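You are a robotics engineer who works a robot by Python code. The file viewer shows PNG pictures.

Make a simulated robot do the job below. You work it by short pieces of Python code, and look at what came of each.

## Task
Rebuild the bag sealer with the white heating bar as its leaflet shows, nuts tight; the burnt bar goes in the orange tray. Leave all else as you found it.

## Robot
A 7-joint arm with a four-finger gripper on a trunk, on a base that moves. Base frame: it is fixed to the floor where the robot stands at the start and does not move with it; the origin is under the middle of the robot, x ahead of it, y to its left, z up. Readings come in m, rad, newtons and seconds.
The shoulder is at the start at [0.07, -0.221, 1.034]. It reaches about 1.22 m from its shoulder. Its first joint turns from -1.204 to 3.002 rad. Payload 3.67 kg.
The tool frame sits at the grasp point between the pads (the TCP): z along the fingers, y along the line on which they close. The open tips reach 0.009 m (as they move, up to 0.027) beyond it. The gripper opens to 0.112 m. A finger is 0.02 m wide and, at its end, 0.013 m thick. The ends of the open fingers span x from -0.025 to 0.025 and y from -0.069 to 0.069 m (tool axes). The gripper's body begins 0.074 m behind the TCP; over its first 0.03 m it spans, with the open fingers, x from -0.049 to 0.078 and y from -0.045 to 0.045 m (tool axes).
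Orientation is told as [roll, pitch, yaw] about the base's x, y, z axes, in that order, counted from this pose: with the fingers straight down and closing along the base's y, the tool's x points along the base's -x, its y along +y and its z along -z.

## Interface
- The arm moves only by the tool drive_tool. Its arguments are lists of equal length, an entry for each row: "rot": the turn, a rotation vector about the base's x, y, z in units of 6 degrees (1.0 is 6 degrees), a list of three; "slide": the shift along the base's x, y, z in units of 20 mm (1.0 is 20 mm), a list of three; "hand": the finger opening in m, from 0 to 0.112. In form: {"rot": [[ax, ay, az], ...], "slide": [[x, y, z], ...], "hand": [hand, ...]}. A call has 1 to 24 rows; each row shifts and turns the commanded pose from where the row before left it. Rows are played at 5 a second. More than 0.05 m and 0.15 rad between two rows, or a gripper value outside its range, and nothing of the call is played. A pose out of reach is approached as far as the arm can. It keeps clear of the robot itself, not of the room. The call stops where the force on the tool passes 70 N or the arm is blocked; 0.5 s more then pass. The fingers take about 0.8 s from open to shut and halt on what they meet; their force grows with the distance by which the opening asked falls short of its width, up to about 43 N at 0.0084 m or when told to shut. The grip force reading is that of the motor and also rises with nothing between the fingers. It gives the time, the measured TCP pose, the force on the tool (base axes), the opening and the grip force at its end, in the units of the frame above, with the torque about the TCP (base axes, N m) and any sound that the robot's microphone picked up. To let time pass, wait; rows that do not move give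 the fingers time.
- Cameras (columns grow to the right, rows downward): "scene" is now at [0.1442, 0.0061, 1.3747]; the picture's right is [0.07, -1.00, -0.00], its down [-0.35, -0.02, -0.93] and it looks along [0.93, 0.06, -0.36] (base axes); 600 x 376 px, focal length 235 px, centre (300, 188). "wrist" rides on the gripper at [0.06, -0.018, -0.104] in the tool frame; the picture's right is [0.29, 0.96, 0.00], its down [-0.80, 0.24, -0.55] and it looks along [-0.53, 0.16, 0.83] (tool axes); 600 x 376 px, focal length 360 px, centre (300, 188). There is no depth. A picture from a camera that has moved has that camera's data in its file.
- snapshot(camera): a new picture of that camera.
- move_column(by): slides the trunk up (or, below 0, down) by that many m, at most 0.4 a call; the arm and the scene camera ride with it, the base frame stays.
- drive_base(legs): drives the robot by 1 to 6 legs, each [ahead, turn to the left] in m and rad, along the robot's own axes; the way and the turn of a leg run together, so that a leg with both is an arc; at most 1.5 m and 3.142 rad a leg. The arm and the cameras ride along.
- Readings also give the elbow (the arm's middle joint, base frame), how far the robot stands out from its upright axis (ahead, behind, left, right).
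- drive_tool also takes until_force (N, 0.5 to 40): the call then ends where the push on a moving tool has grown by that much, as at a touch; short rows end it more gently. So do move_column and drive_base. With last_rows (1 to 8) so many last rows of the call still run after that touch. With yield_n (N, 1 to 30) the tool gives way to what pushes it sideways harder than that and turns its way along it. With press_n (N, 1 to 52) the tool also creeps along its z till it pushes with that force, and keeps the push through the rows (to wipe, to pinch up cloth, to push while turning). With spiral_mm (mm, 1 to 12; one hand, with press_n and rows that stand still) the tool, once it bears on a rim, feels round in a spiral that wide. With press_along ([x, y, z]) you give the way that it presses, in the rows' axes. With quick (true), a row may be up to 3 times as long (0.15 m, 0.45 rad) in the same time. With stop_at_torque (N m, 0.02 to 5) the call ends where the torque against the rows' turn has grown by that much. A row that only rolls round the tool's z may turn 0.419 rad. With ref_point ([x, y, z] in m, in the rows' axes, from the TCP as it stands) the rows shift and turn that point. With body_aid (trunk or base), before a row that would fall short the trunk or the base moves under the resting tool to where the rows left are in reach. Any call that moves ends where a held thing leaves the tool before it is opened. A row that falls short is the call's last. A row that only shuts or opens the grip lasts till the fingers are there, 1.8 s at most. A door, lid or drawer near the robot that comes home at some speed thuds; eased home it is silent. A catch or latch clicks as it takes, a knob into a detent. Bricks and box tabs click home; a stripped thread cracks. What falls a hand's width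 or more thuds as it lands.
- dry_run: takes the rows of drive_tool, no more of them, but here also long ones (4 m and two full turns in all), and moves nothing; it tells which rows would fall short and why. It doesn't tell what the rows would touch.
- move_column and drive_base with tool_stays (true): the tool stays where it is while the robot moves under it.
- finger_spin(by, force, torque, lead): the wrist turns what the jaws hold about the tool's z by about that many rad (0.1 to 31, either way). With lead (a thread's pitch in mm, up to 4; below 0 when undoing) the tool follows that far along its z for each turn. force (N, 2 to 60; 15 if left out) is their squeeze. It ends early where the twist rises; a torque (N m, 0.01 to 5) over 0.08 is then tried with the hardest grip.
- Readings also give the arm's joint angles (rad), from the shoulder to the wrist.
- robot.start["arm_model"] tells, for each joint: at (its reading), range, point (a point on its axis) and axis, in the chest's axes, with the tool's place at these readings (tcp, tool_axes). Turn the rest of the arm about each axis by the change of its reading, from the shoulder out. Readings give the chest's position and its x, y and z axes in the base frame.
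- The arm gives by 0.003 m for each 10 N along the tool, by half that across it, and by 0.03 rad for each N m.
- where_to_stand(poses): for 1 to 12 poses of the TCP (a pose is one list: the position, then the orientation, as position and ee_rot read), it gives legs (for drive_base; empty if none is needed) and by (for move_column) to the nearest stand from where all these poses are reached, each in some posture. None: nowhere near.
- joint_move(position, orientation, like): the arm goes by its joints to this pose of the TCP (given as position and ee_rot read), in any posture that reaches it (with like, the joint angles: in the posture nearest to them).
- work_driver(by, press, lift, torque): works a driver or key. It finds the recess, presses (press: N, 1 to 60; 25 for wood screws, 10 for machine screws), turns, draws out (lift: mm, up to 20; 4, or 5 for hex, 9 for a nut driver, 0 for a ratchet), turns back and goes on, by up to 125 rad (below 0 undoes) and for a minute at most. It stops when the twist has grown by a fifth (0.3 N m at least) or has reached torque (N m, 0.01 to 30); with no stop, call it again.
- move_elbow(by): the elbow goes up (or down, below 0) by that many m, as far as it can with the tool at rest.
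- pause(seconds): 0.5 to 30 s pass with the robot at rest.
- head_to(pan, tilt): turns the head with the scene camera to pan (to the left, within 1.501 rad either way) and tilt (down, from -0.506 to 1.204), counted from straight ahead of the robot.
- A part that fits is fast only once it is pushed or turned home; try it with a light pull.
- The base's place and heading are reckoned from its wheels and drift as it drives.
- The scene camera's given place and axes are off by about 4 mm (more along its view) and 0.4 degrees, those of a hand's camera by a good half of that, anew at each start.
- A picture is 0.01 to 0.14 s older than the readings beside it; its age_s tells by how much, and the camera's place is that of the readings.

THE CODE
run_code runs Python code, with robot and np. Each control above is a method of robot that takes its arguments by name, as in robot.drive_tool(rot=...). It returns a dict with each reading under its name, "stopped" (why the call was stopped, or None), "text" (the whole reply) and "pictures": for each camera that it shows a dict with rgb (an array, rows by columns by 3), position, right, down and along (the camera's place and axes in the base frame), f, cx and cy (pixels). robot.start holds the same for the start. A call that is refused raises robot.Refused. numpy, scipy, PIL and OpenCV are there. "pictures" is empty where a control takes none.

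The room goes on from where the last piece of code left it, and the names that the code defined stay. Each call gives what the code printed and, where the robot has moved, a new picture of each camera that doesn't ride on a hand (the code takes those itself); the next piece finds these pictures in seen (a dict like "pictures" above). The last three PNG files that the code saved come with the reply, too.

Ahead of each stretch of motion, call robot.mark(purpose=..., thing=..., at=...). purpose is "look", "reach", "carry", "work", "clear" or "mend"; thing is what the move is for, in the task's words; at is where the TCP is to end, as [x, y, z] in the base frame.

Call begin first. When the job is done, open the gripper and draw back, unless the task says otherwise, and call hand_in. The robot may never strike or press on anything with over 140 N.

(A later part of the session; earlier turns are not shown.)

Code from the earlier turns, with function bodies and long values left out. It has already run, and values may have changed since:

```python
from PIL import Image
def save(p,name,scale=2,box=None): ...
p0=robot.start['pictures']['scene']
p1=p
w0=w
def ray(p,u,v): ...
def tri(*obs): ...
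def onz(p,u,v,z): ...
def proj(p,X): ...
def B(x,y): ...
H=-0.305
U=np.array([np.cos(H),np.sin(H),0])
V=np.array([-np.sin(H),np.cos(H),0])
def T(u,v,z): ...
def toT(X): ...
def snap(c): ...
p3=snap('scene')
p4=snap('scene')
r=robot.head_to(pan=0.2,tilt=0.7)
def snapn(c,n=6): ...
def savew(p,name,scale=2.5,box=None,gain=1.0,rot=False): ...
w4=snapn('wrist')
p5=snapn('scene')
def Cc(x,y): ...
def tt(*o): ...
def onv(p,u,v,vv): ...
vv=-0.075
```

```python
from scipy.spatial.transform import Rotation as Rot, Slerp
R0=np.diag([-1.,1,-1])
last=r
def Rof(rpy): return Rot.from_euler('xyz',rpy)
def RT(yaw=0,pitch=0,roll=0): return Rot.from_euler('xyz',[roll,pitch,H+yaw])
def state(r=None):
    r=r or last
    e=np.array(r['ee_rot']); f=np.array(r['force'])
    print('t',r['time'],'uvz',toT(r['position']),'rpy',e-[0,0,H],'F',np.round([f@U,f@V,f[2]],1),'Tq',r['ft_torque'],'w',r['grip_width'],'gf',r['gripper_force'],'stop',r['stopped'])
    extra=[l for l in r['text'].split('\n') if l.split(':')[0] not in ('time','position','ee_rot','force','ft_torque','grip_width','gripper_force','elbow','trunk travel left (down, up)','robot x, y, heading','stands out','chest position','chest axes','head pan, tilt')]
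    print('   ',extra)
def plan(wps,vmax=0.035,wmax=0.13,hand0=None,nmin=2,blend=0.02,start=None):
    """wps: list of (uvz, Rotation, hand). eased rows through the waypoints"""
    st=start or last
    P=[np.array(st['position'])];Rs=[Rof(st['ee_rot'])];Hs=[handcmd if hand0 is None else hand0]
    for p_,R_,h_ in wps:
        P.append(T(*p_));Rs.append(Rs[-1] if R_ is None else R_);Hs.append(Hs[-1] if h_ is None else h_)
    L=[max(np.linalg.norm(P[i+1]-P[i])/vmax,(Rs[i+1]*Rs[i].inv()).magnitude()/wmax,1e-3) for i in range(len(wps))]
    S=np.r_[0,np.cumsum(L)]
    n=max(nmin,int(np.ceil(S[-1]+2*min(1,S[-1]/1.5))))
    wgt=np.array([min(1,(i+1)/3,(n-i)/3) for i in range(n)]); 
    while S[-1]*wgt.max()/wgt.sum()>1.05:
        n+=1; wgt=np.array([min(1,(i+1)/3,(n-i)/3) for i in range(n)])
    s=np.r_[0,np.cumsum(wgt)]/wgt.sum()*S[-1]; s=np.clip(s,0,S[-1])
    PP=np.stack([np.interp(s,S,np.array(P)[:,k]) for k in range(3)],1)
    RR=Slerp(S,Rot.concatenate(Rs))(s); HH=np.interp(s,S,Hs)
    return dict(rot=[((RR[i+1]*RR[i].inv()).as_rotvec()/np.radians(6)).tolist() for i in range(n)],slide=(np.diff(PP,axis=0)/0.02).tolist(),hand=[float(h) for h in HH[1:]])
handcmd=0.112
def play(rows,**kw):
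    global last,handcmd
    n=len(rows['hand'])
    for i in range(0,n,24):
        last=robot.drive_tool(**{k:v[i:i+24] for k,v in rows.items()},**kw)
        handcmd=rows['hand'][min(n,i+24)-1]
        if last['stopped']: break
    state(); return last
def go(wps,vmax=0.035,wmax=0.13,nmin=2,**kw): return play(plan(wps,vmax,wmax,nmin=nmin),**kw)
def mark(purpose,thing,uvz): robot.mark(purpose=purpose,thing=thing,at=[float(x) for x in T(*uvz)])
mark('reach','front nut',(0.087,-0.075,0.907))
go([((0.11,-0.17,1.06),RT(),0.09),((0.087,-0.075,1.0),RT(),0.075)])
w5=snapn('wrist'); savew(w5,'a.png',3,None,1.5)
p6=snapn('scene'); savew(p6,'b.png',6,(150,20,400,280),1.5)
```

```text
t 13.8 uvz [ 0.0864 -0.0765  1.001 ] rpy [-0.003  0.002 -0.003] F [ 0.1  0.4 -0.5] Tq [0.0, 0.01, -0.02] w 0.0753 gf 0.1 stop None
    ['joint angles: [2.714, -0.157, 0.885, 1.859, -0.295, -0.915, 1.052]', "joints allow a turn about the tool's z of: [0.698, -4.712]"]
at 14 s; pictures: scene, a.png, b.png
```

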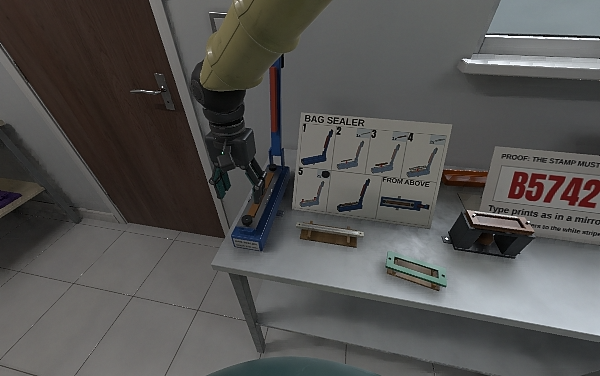

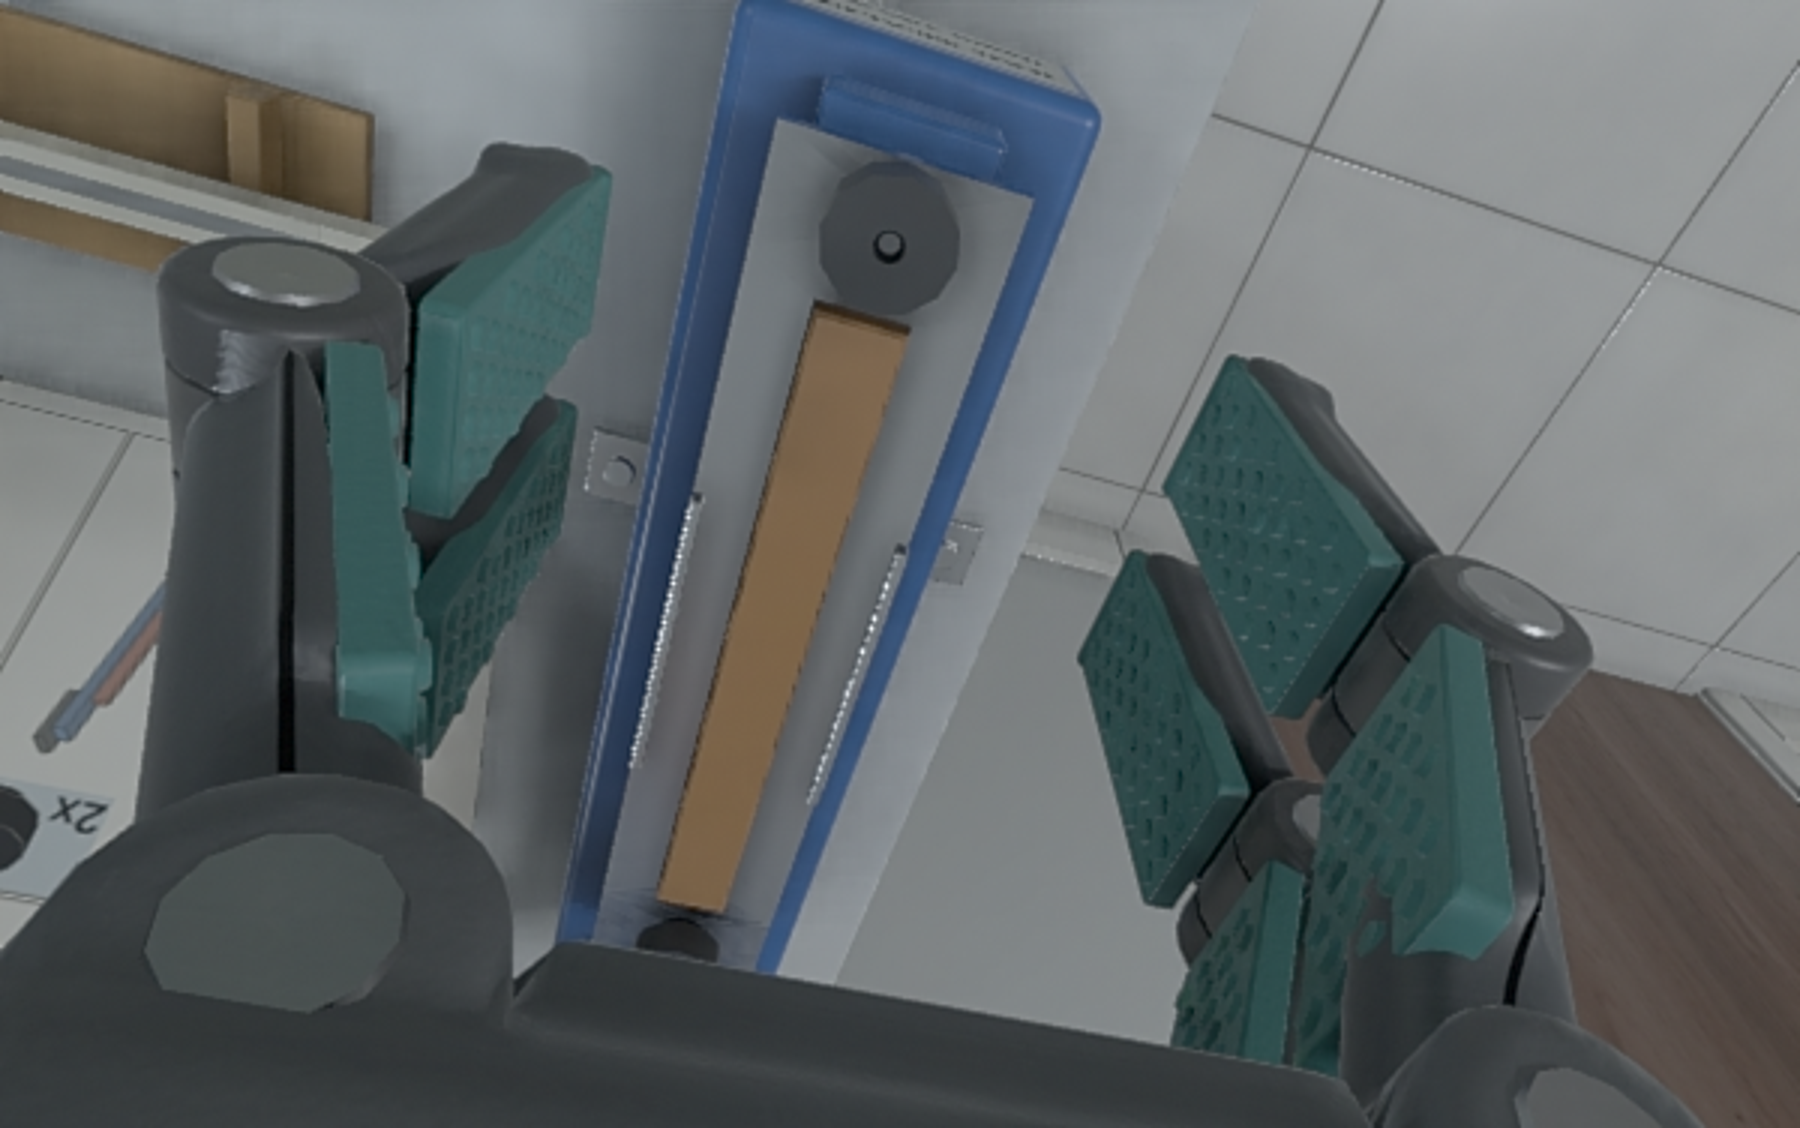

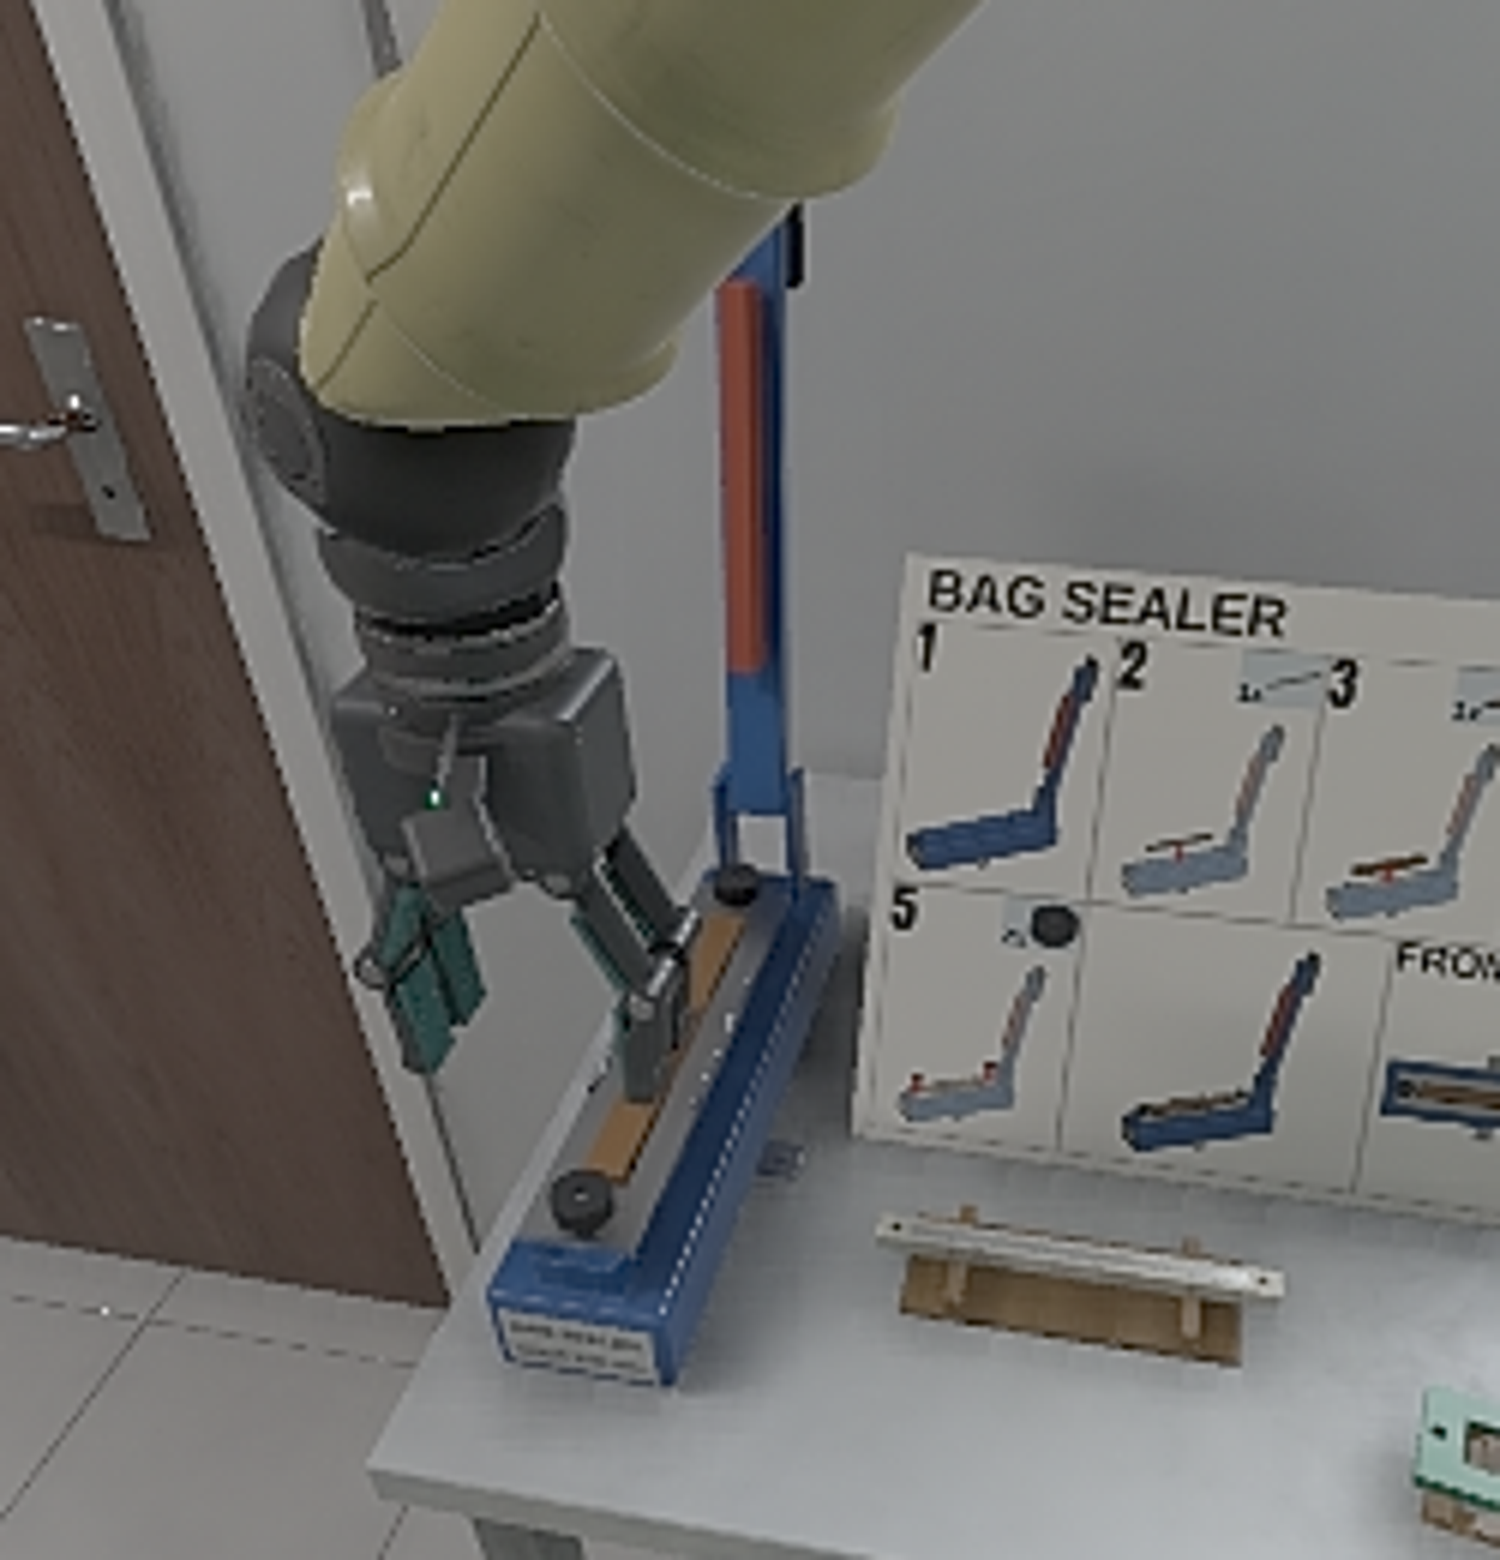

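```python
print(tt((w5,889/3,247/3),(p6,*Cc(376,800))), toT(onz(w5,889/3,247/3,0.893)))
x=toT(onz(w5,889/3,247/3,0.893))
st5=last
go([((x[0],x[1],0.935),RT(),0.05)])
st6=last
w6=snapn('wrist'); savew(w6,'a.png',3,None,1.5)
```

```text
(array([ 0.0871, -0.0758,  0.8946]), array([0.001, 0.001])) [ 0.0882 -0.0764  0.893 ]
t 15.2 uvz [ 0.0871 -0.0732  0.9331] rpy [-0.002 -0.007  0.007] F [-0.   0.7 -1.1] Tq [0.04, -0.01, 0.02] w 0.0506 gf 0.1 stop None
    ['joint angles: [2.627, -0.187, 0.876, 1.897, -0.396, -0.805, 1.124]', "joints allow a turn about the tool's z of: [0.349, -4.712]"]
at 15 s; pictures: scene, a.png
```

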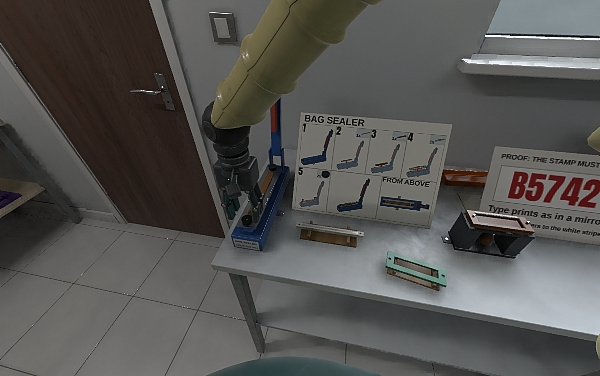

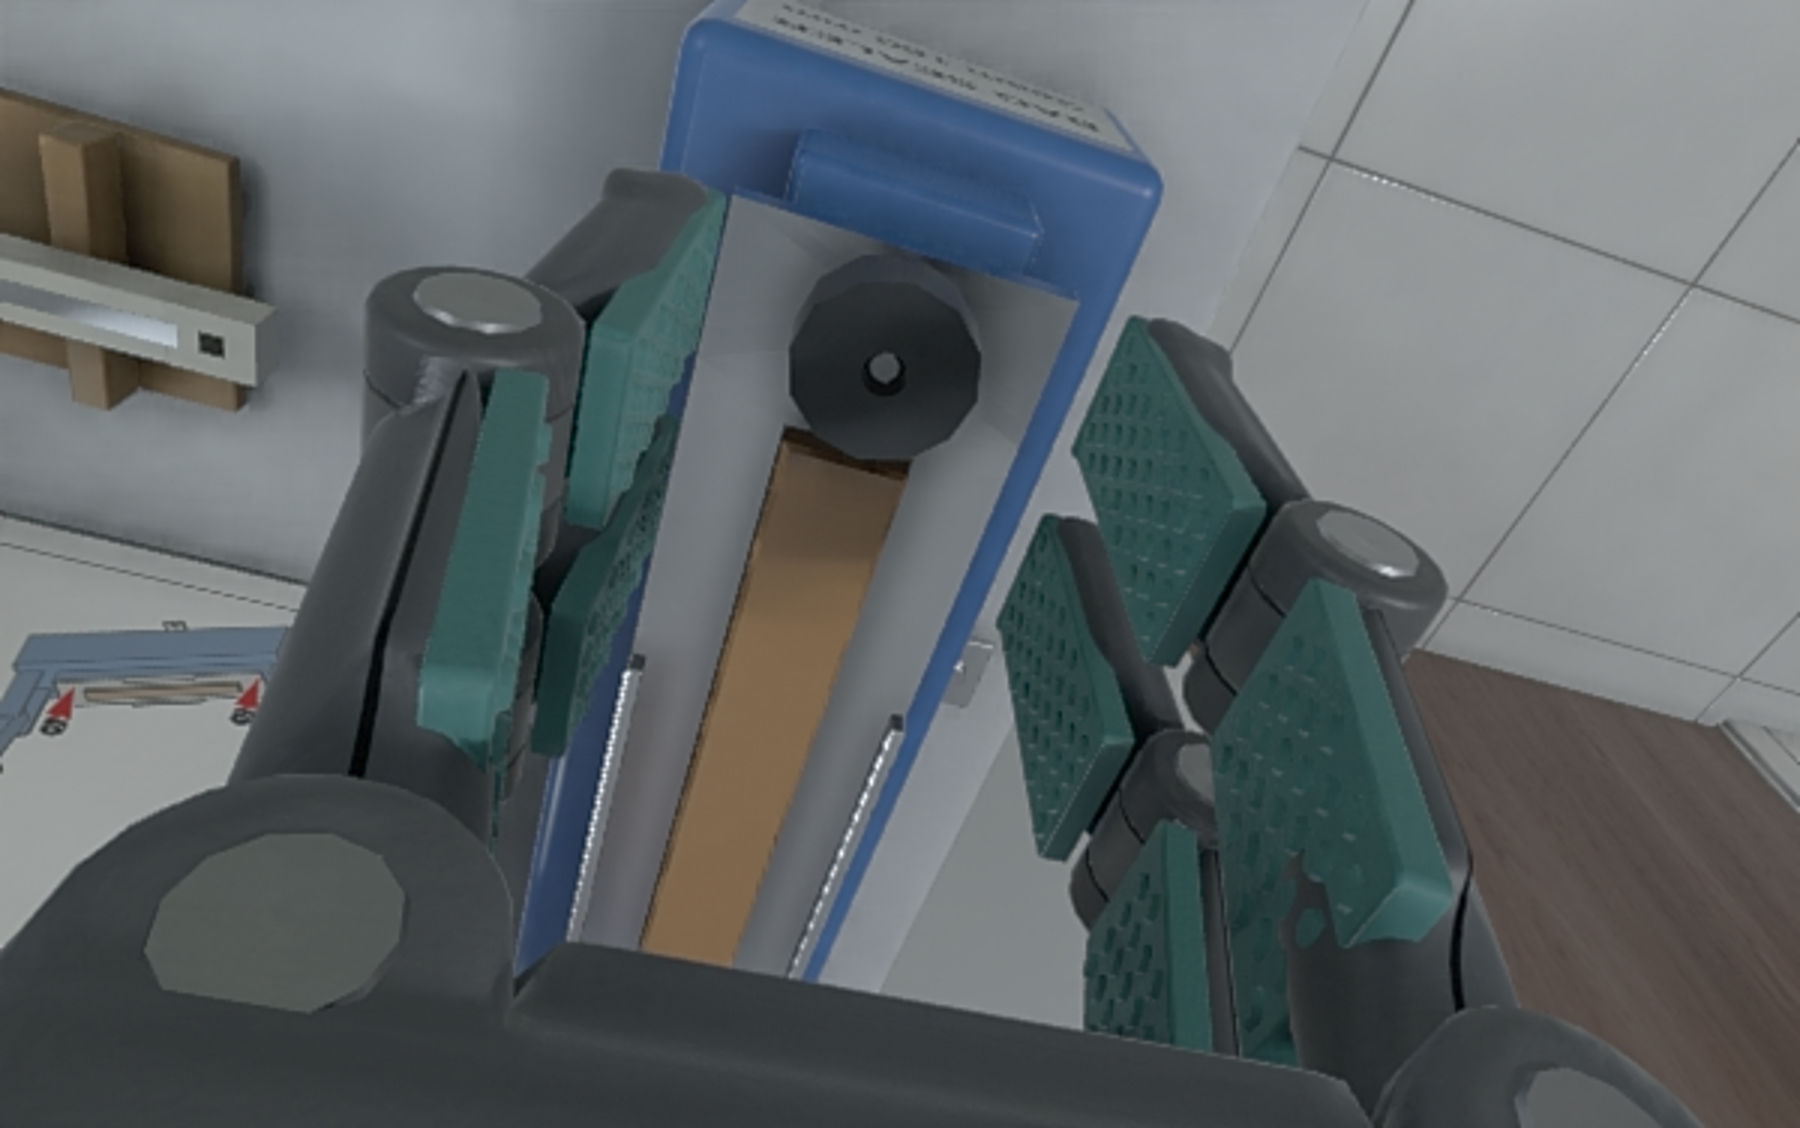

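```python
print('nut',tt((w5,889/3,247/3),(w6,884/3,374/3)), toT(onz(w6,884/3,374/3,0.893)))
print('nut3',tt((w5,889/3,247/3),(w6,884/3,374/3),(p6,*Cc(376,800))))
print('frame FR',tt((w5,779/3,121/3),(w6,732/3,197/3),(p6,*Cc(456,893))))
print('frame FL',tt((w5,1033/3,199/3),(w6,1078/3,301/3),(p6,*Cc(275,868))))
print('rib R',tt((w5,698/3,497/3),(w6,635/3,667/3)))
print('rib L',tt((w5,900/3,553/3),(w6,896/3,727/3)))
print('hole',tt((w6,211/3,344/3),(w4,1600/3,129/3)))
print('rack corner',tt((w5,372/3,115/3),(w6,234/3,160/3),(w4,1600/3,15/3)))
for s in (1,-1):
    print(robot.dry_run(rot=[[0,0,s*3]]*10,slide=[[0,0,0]]*10,hand=[0.05]*10)['text'])
def toolR(st): return Rof(st['ee_rot']).as_matrix()@R0
def camtool(p,st):
    R=toolR(st); return dict(position=R.T@(p['position']-np.array(st['position'])),right=R.T@p['right'],down=R.T@p['down'],along=R.T@p['along'],f=p['f'],cx=p['cx'],cy=p['cy'])
ct=camtool(w6,st6); print(ct, camtool(w5,st5))
def ony(p,u,v,y):
    o,d=ray(p,u,v);return o+d*(y-o[1])/d[1]
for w_,pts in [(0.112,[(1405,444,1),(1318,577,1),(1280,641,1),(1213,746,1),(395,150,-1),(390,333,-1),(385,415,-1),(381,556,-1)]),(0.0753,[(1230,356,1),(1163,489,1),(1131,552,1),(1078,659,1),(611,172,-1),(577,408,-1)]),(0.0506,[(1131,318,1),(1073,451,1),(1043,516,1),(997,623,1)])]:
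    for a,b,s in pts: print(w_,ony(ct,a/3,b/3,s*w_/2))
```

```text
nut (array([ 0.0889, -0.0766,  0.8912]), array([0.0003, 0.0003])) [ 0.0881 -0.0771  0.893 ]
nut3 (array([ 0.0869, -0.0764,  0.8952]), array([0.0006, 0.001 , 0.0014]))
frame FR (array([ 0.0745, -0.1029,  0.8762]), array([0.0009, 0.0016, 0.0023]))
frame FL (array([ 0.0755, -0.0477,  0.8724]), array([0.0011, 0.0014, 0.0025]))
rib R (array([ 0.1592, -0.1024,  0.8856]), array([0.0005, 0.0005]))
rib L (array([ 0.1646, -0.0517,  0.8794]), array([0.0003, 0.0003]))
hole (array([ 0.1498, -0.2038,  0.8278]), array([0.0006, 0.0006]))
rack corner (array([ 0.1202, -0.2097,  0.8029]), array([0.0011, 0.0005, 0.0011]))
every row is in reach
would fall short: row 7, 8, 9, 10 (row 7: the arm would meet the robot's body; short by 0.0 m and 0.175 rad; another posture of the arm reaches the last pose; with body_aid the robot looks for a place from which the rows are in reach)
{'position': array([ 0.0602, -0.0202, -0.1043]), 'right': array([ 0.287 ,  0.9579, -0.0036]), 'down': array([-0.7987,  0.2371, -0.553 ]), 'along': array([-0.5289,  0.1616,  0.8331]), 'f': 359.9, 'cx': 300.0, 'cy': 188.0} {'position': array([ 0.0615, -0.0168, -0.1022]), 'right': array([ 0.2896,  0.9572, -0.001 ]), 'down': array([-0.7961,  0.2403, -0.5556]), 'along': array([-0.5316,  0.1616,  0.8316]), 'f': 359.9, 'cx': 300.0, 'cy': 188.0}
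0.112 [0.0202 0.056  0.0123]
0.112 [-0.0006  0.056   0.0131]
0.112 [-0.0114  0.056   0.0128]
0.112 [-0.032   0.056   0.0131]
0.112 [ 0.0263 -0.056  -0.0049]
0.112 [ 0.0084 -0.056  -0.0043]
0.112 [-0.0005 -0.056  -0.0048]
0.112 [-0.0186 -0.056  -0.0043]
0.0753 [0.0195 0.0377 0.0285]
0.0753 [-0.0015  0.0377  0.0287]
0.0753 [-0.0127  0.0377  0.0289]
0.0753 [-0.0336  0.0377  0.0289]
0.0753 [ 0.0297 -0.0377 -0.0043]
0.0753 [ 0.0054 -0.0377 -0.004 ]
0.0506 [0.0186 0.0253 0.0352]
0.0506 [-0.0024  0.0253  0.0352]
0.0506 [-0.0143  0.0253  0.036 ]
0.0506 [-0.0352  0.0253  0.0357]
at 15 s; pictures: scene
```

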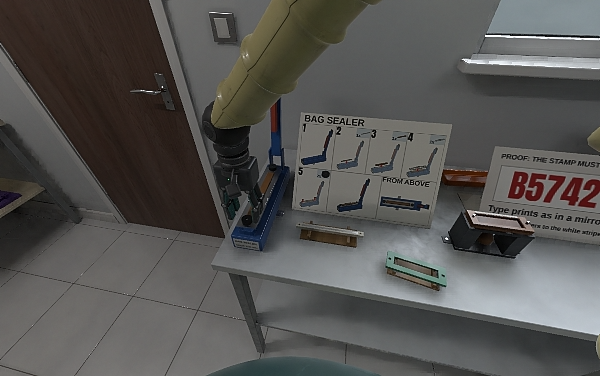

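```python
AM=robot.start['arm_model']
def fk(q,full=False):
    R=np.eye(3);t=np.zeros(3);pts=[]
    for i in range(7):
        a=np.array(AM['axis'][i]);a=a/np.linalg.norm(a);p_=np.array(AM['point'][i])
        pts.append(R@p_+t)
        Ri=Rot.from_rotvec(a*(q[i]-AM['at'][i])).as_matrix()
        t=t+R@(p_-Ri@p_);R=R@Ri
    out=(R@np.array(AM['tcp'])+t,R@np.array(AM['tool_axes']).T)
    return out+(np.array(pts),) if full else out
def fkw(st):
    p_,R=fk(st['joint angles']);Rc=np.array(st['chest axes']).T
    return Rc@p_+st['chest position'],Rc@R
for st,w_ in [(robot.start,w0),(r,w4),(st5,w5),(st6,w6)]:
    p_,R=fkw(st)
    print('read-fk',R.T@(np.array(st['position'])-p_)*1e3,Rot.from_matrix(R.T@toolR(st)).as_rotvec()*1e3,'cam in fk',R.T@(w_['position']-p_)*1e3,R.T@w_['right'],R.T@w_['along'],st['chest position'],st['chest axes'][0])
a=snap('wrist');print(a['position'],w6['position'],p5['position'],p6['position'],snap('scene')['position'])
print(robot.dry_run(rot=[[0,0,0]],slide=[[0,0,0]],hand=[0.05]))
```

```text
read-fk [-0.5474  1.6564  0.1736] [ 1.6476 -0.6328 -1.1751] cam in fk [  59.794   -18.9473 -103.6016] [0.2899 0.9571 0.0004] [-0.5314  0.1607  0.8317] [-0.0001, 0.0001, 1.034] [1.0, 0.0, -0.0001]
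read-fk [-0.892  -0.5045  0.2146] [3.0972 3.0229 0.2016] cam in fk [  60.057   -18.837  -104.6089] [0.2884 0.9575 0.0006] [-0.5269  0.1581  0.8351] [0.2163, -0.264, 1.0323] [0.9517, -0.3071, -0.0001]
read-fk [-1.5726 -1.0007 -1.494 ] [ 0.1592 -0.9997  0.4979] cam in fk [  60.0405  -17.7185 -103.6633] [ 0.2891  0.9573 -0.0005] [-0.5325  0.1612  0.8311] [0.2162, -0.2637, 1.0338] [0.9517, -0.3071, -0.0003]
read-fk [0.0845 0.3006 0.8778] [ 3.0824 -0.8135  0.0528] cam in fk [  60.3641  -19.5494 -103.4175] [ 0.287   0.958  -0.0005] [-0.5296  0.159   0.8332] [0.2161, -0.2636, 1.0336] [0.9517, -0.3071, -0.0001]
[ 0.709  -0.1992  1.037 ] [ 0.709  -0.1992  1.037 ] [ 0.3494 -0.2892  1.344 ] [ 0.3495 -0.2891  1.3441] [ 0.3494 -0.2889  1.344 ]
{'stopped': None, 'text': 'every row is in reach', 'every row is in reach': '', 'pictures': {}}
at 15 s; pictures: scene
```

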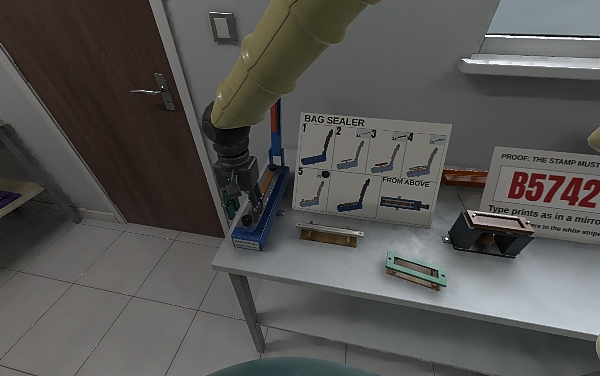

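```python
from scipy.optimize import least_squares
az=np.radians(16.8); el=np.arccos(0.8322)
CN=np.array([0.0600,-0.0181,-0.1038]); rgt=np.array([np.sin(az),np.cos(az),0]); alg=np.array([-np.cos(az)*np.sin(el),np.sin(az)*np.sin(el),np.cos(el)]); dwn=np.cross(alg,rgt)
RN=np.stack([rgt,dwn,alg],1)
def tool_from(p):
    Rc=Rot.from_matrix(np.stack([p['right'],p['down'],p['along']],1)).as_matrix()
    R=Rc@RN.T; return p['position']-R@CN,R
def camT(c):
    Rc=Rot.from_rotvec(c[3:6]).as_matrix()@RN
    return dict(position=CN+c[:3],right=Rc[:,0],down=Rc[:,1],along=Rc[:,2],f=359.9,cx=300.,cy=188.)
pads=[(0.112,[(1405,444,1,0),(1318,577,1,1),(1280,641,1,2),(1213,746,1,3),(395,150,-1,0),(390,333,-1,1),(385,415,-1,2),(381,556,-1,3)]),(0.0753,[(1230,356,1,0),(1163,489,1,1),(1131,552,1,2),(1078,659,1,3),(611,172,-1,0),(577,408,-1,2)]),(0.0506,[(1131,318,1,0),(1073,451,1,1),(1043,516,1,2),(997,623,1,3),(726,197,-1,0),(677,421,-1,2)])]
def padres(c,e):
    cam=camT(c);res=[];xs=[e[0],e[1],-e[1],-e[0]]
    for k,(w_,pts) in enumerate(pads):
        for a,b,s,j in pts: res+=list((proj(cam,[xs[j],s*(w_/2+e[2]),e[3+k]])-[a/3,b/3])/0.7)
    return np.r_[res,(e[3]-0.0088)/0.0005,(e[0]-0.025)/0.0007]
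f=least_squares(lambda x:np.r_[padres(x[:6],x[6:]),x[:3]/0.0025,x[3:6]/0.004],np.r_[np.zeros(6),0.025,0.005,0,0.009,0.022,0.026],x_scale=1e-3)
print(f.x*1e3,np.abs(f.fun).max()); CAL=f.x[:6].copy(); PADE=f.x[6:].copy()
def cal(p,c=None):
    t,R=tool_from(p);k=camT(CAL if c is None else c);q=dict(p)
    q['position']=t+R@k['position']
    for n in('right','down','along'): q[n]=R@k[n]
    return q
c5,c6=cal(w5),cal(w6)
print('nut',tt((c5,889/3,247/3),(c6,884/3,374/3)), toT(onz(c6,884/3,374/3,0.893)))
print('frame FR',tt((c5,779/3,121/3),(c6,732/3,197/3)))
print('frame FL',tt((c5,1033/3,199/3),(c6,1078/3,301/3)))
print('rib R',tt((c5,698/3,497/3),(c6,635/3,667/3)))
print('rib L',tt((c5,900/3,553/3),(c6,896/3,727/3)))
print('hole',tt((c6,211/3,344/3),(cal(w4),1600/3,129/3)))
print('screw R',tt((c5,618/3,472/3),(cal(w4),1630/3,322/3)))
print('nut dia',np.linalg.norm(onz(c6,789/3,370/3,.893)-onz(c6,980/3,378/3,.893)))
print(toT(tool_from(w5)[0]),toT(tool_from(w6)[0]))
```

```text
[ 3.1883  1.8839  1.3415 -2.7171 -0.2786  1.2481 24.802   5.2166  0.2442  8.7463 21.8197 25.5648] 1.2753325947756644
nut (array([ 0.086 , -0.0742,  0.8892]), array([0.0004, 0.0004])) [ 0.0845 -0.075   0.893 ]
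frame FR (array([ 0.0718, -0.1013,  0.8762]), array([0.0007, 0.0007]))
frame FL (array([ 0.0737, -0.0459,  0.8685]), array([0.0002, 0.0002]))
rib R (array([ 0.1561, -0.1002,  0.8842]), array([0.0006, 0.0006]))
rib L (array([ 0.1618, -0.0493,  0.8778]), array([0.0004, 0.0004]))
hole (array([ 0.1466, -0.201 ,  0.8269]), array([0.0001, 0.0001]))
screw R (array([ 0.2049, -0.129 ,  0.8016]), array([0.0004, 0.0004]))
nut dia 0.02722335156845067
[ 0.0849 -0.075   0.9995] [ 0.0867 -0.0751  0.9335]
at 15 s; pictures: none, as the robot has not moved
```

```python
def here():
    t,R=tool_from(snap('wrist'))
    return dict(position=t,ee_rot=Rot.from_matrix(R@R0.T).as_euler('xyz'))
def go(wps,vmax=0.035,wmax=0.13,nmin=2,**kw):
    r_=play(plan(wps,vmax,wmax,nmin=nmin,start=here()),**kw); show(); return r_
def show():
    h=here();print('    true uvz',toT(h['position']),'rpy',h['ee_rot']-[0,0,H])
go([((0.085,-0.0746,0.909),RT(),0.040)],vmax=0.012)
w7=snapn('wrist'); savew(w7,'a.png',3,None,1.5)
c7=cal(w7); print(proj(c7,T(0.085,-0.0746,0.891))*3)
```

```text
t 16.7 uvz [ 0.0869 -0.074   0.9083] rpy [-0.001  0.005 -0.002] F [ 0.1  0.3 -0.4] Tq [0.03, -0.01, -0.01] w 0.0398 gf 0.0 stop None
    ['joint angles: [2.602, -0.213, 0.857, 1.904, -0.394, -0.77, 1.129]', "joints allow a turn about the tool's z of: [0.175, -4.712]"]
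    true uvz [ 0.0866 -0.073   0.9096] rpy [-0.0033  0.0058 -0.0042]
[868.2675 448.137 ]
at 17 s; pictures: scene, a.png
```

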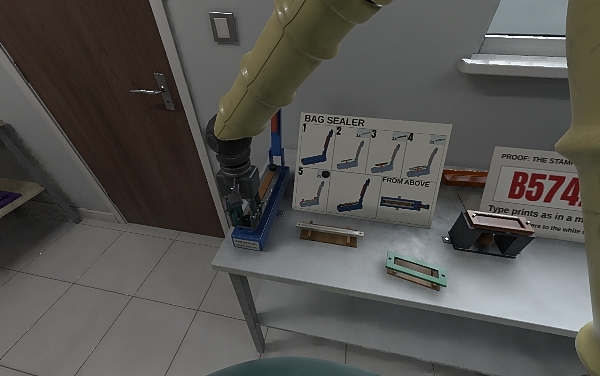

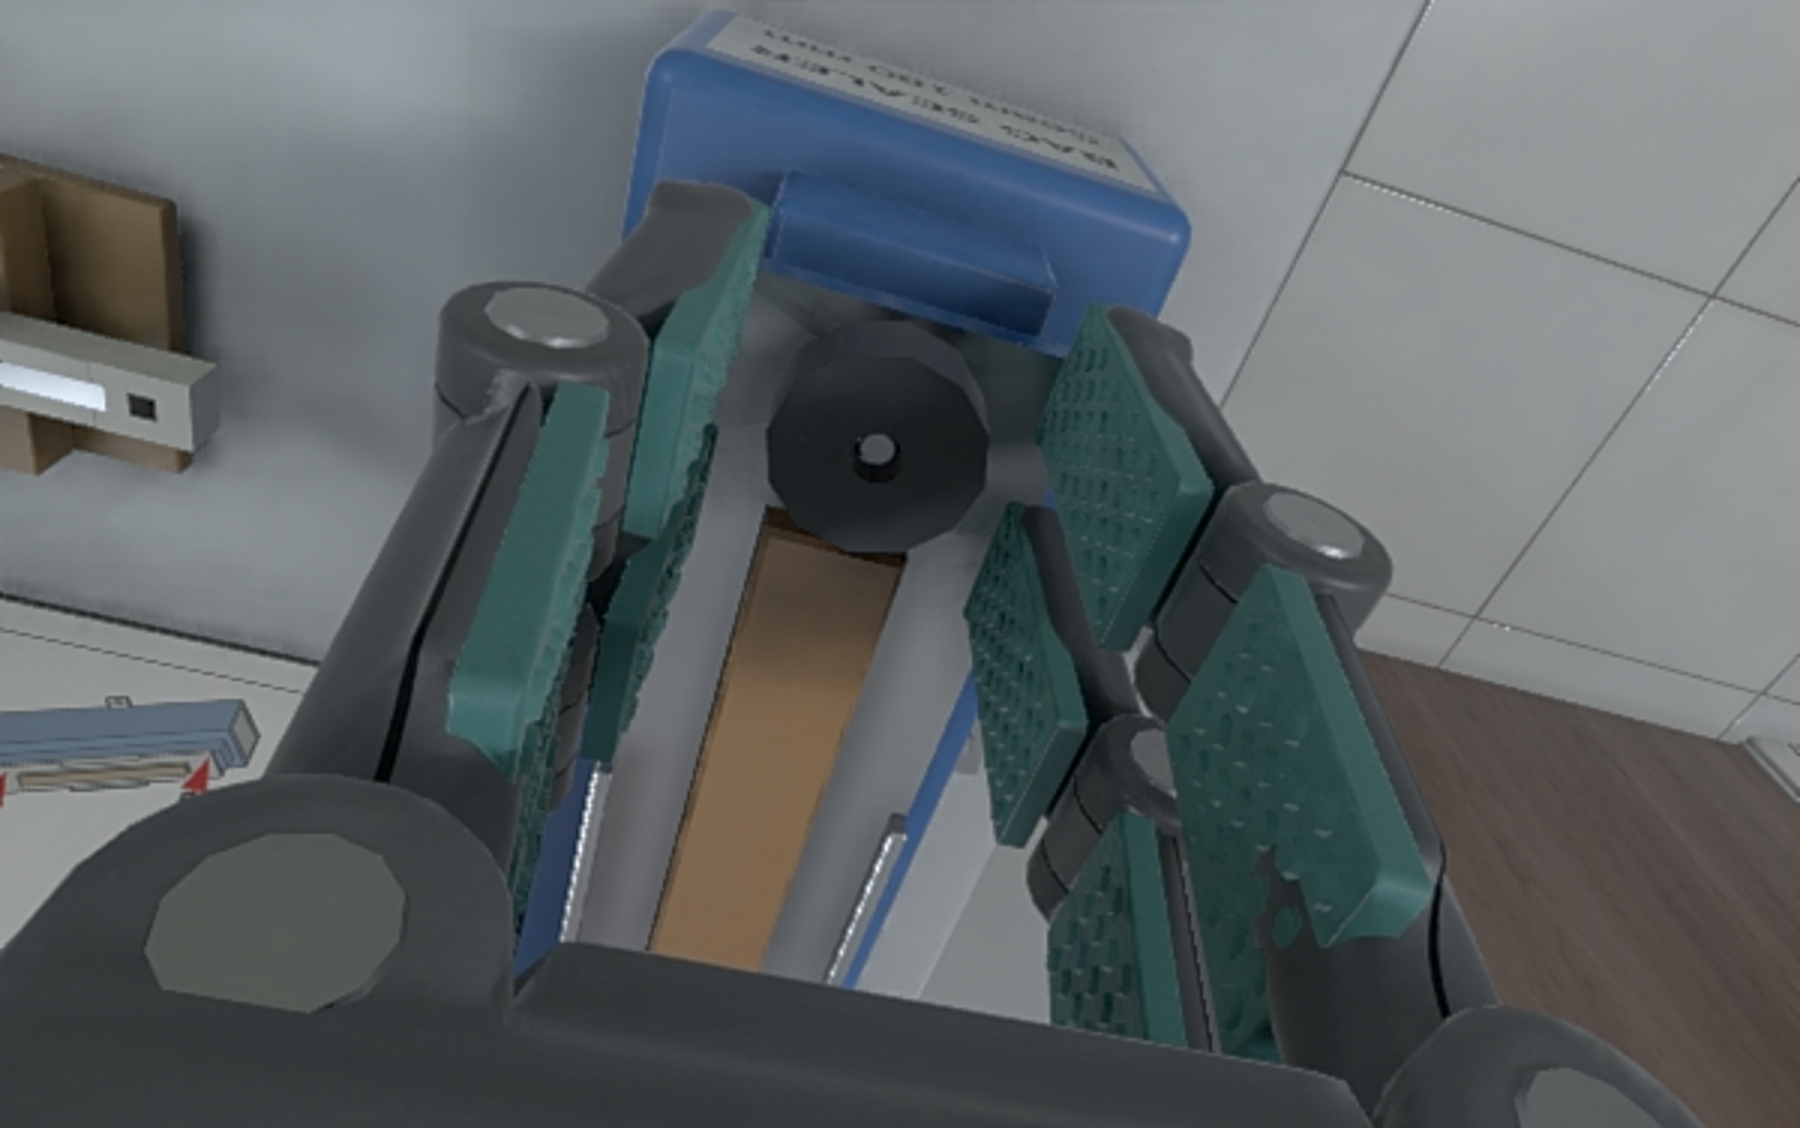

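```python
st7=last
K=camT(CAL)
for zz in (0.016,0.018,0.020):
    print(zz,onz(K,877/3,457/3,zz)*1e3, np.linalg.norm(onz(K,766/3,433/3,zz)-onz(K,982/3,492/3,zz)))
def est(st,w_):
    a,Ra=fkw(st);b,Rb=tool_from(w_);c_=np.array(st['position']);Rc=toolR(st)
    return a,b,c_,[Rot.from_matrix(x@R0.T).as_euler('xyz')-[0,0,H] for x in (Ra,Rb,Rc)]
for st,w_ in[(st5,w5),(st6,w6),(st7,w7)]:
    a,b,c_,e=est(st,w_);print(toT(a),toT(b),toT(c_),e)
print('nut',tt((c5,889/3,247/3),(c6,884/3,374/3),(c7,877/3,457/3)))
savew(w7,'a.png',12,(245,95,345,200),2.2)
```

```text
0.016 [ 1.9477 -0.4696 16.    ] 0.027974612363691937
0.018 [ 0.9137 -0.2037 18.    ] 0.02844692322976553
0.02 [-0.1202  0.0622 20.    ] 0.028919234095839116
[ 0.0848 -0.0755  0.9995] [ 0.0849 -0.075   0.9995] [ 0.0864 -0.0765  1.001 ] [array([-0.0028,  0.003 , -0.0025]), array([-0.0017,  0.001 , -0.0024]), array([-0.003,  0.002, -0.003])]
[ 0.0872 -0.0735  0.934 ] [ 0.0867 -0.0751  0.9335] [ 0.0871 -0.0732  0.9331] [array([ 0.0011, -0.0062,  0.0071]), array([ 0.001 , -0.0043,  0.0049]), array([-0.002, -0.007,  0.007])]
[ 0.0862 -0.0735  0.9077] [ 0.0866 -0.073   0.9096] [ 0.0869 -0.074   0.9083] [array([-0.0035,  0.0061, -0.0005]), array([-0.0033,  0.0058, -0.0042]), array([-0.001,  0.005, -0.002])]
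nut (array([ 0.0845, -0.0743,  0.8934]), array([0.0001, 0.0008, 0.0007]))
at 17 s; pictures: a.png
```

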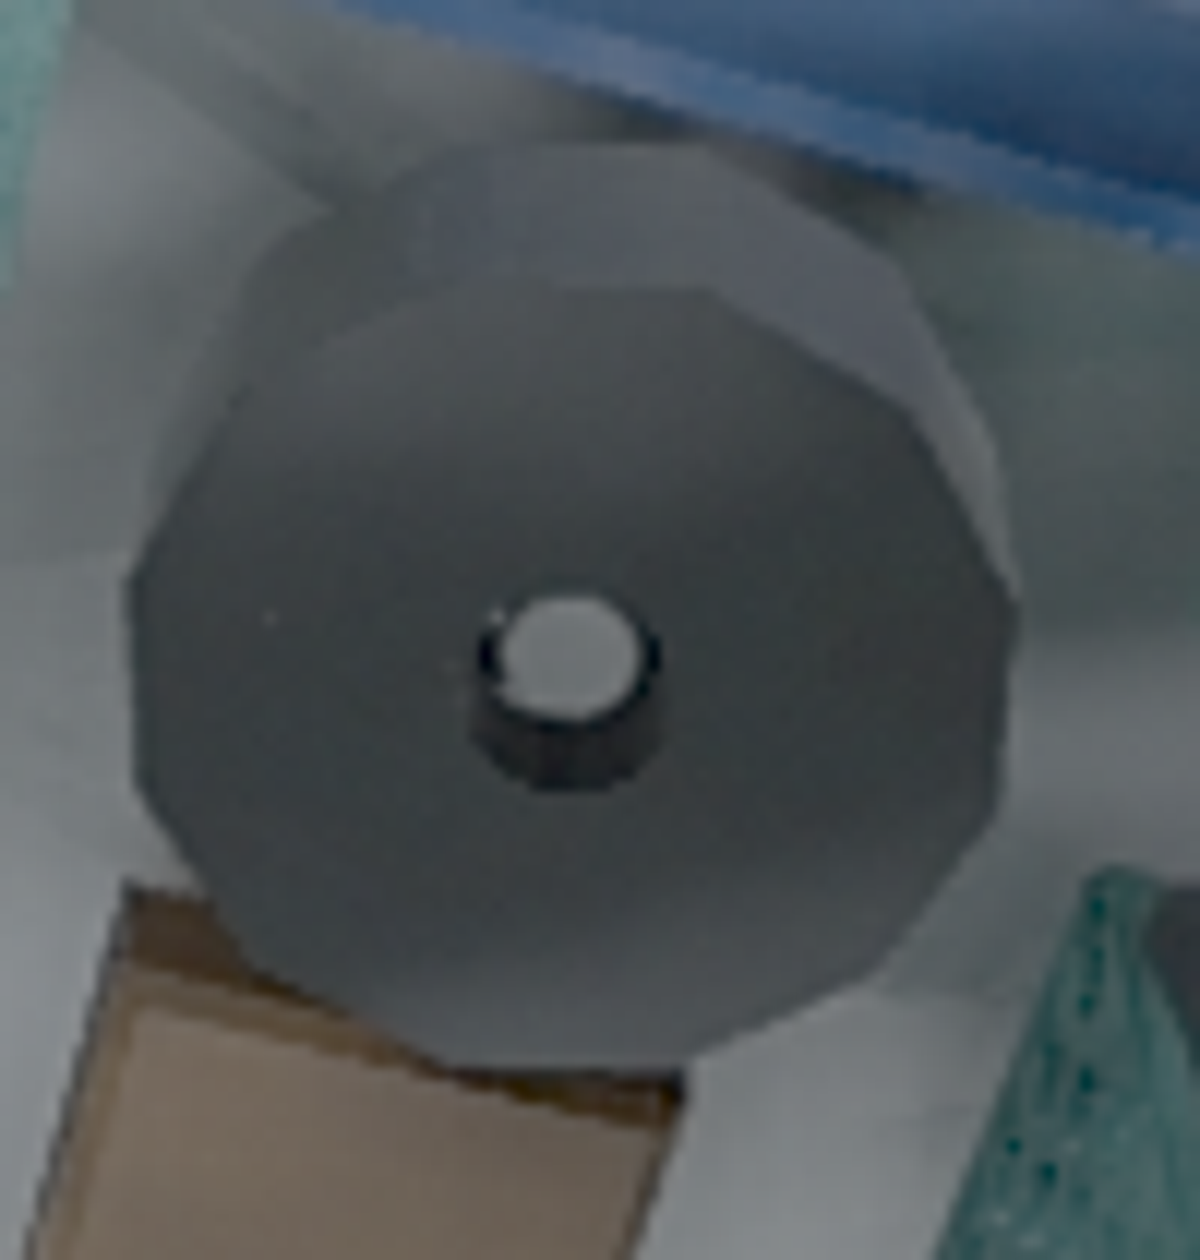

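```python
CMD=dict(position=T(0.0867,-0.0738,0.9088),ee_rot=np.array([0,0.004,H-0.003]))
def go(wps,vmax=0.035,wmax=0.13,nmin=2,**kw):
    global CMD
    r_=play(plan(wps,vmax,wmax,nmin=nmin,start=CMD),**kw)
    if r_['stopped']: sync()
    else:
        Rl=[w[1] for w in wps if w[1] is not None]
        CMD=dict(position=T(*wps[-1][0]),ee_rot=Rl[-1].as_euler('xyz') if Rl else CMD['ee_rot'])
    show(); return r_
def best(st=None,w_=None):
    st=st or last; w_=w_ or snap('wrist')
    a,Ra=fkw(st);b,Rb=tool_from(w_);c_=np.array(st['position']);Rc=toolR(st)
    return (a+b+c_)/3,Rot.from_matrix(np.array([Ra,Rb,Rc])).mean().as_matrix()
def here():
    t,R=best(); return dict(position=t,ee_rot=Rot.from_matrix(R@R0.T).as_euler('xyz'))
def sync():
    global CMD; CMD=here()
def look(name='a.png',gain=1.6):
    q=snapn('wrist'); t,R=best(last,q); k=camT(CAL); q['raw']={n:q[n] for n in('position','right','down','along')}
    q['t']=t;q['R']=R;q['st']=last
    q['position']=t+R@k['position']
    for n in('right','down','along'): q[n]=R@k[n]
    if name: savew(q,name,3,None,gain)
    return q
mark('work','front nut',(0.085,-0.0742,0.909))
go([((0.0852,-0.0742,0.9088),RT(),0.022)],nmin=3)
g1=look('a.png')
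last=robot.finger_spin(by=-6.28,force=30,torque=1.5,lead=-0.8); state(); show(); print(last['text'])
g2=look('b.png')
```

```text
t 17.4 uvz [ 0.0863 -0.074   0.909 ] rpy [ 0.003 -0.005 -0.001] F [-0.3  3.3  0.2] Tq [0.07, -0.03, -0.04] w 0.0244 gf 8.1 stop None
    ['joint angles: [2.613, -0.213, 0.857, 1.913, -0.396, -0.759, 1.134]', "joints allow a turn about the tool's z of: [0.175, -4.712]"]
    true uvz [ 0.0855 -0.0742  0.9095] rpy [ 0.0012 -0.0047 -0.0019]
t 36.5 uvz [ 0.085  -0.0736  0.9127] rpy [-0.001 -0.001  3.038] F [ 0.9 -0.1  0. ] Tq [0.01, -0.01, 0.01] w 0.0554 gf 0.1 stop None
    ['mean force: [-0.59, 0.2, -2.11]', 'joint angles: [2.115, 0.066, 1.286, 1.909, -1.105, -1.192, -1.372]', 'fingers rolled: -6.283', 'strokes: 3']
    true uvz [ 0.0851 -0.0739  0.9131] rpy [-0.0016 -0.0006  3.0379]
time: 36.5
position: [0.771, -0.1977, 0.9127]
ee_rot: [-0.001, -0.001, 2.733]
force: [0.8, -0.4, 0.0]
mean force: [-0.59, 0.2, -2.11]
ft_torque: [0.01, -0.01, 0.01]
grip_width: 0.0554
gripper_force: 0.1
joint angles: [2.115, 0.066, 1.286, 1.909, -1.105, -1.192, -1.372]
elbow: [0.6432, -0.6347, 1.2917]
trunk travel left (down, up): [-0.482, 0.358]
robot x, y, heading: [0.2174, -0.262, -0.317]
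stands out: [0.61, 0.28, 0.3, 0.306]
chest position: [0.2163, -0.2637, 1.0338]
chest axes: [[0.9517, -0.3072, -0.0002], [0.3072, 0.9517, 0.0001], [0.0002, -0.0002, 1.0]]
head pan, tilt: [0.199, 0.702]
fingers rolled: -6.283
strokes: 3
at 37 s; pictures: scene, a.png, b.png
```

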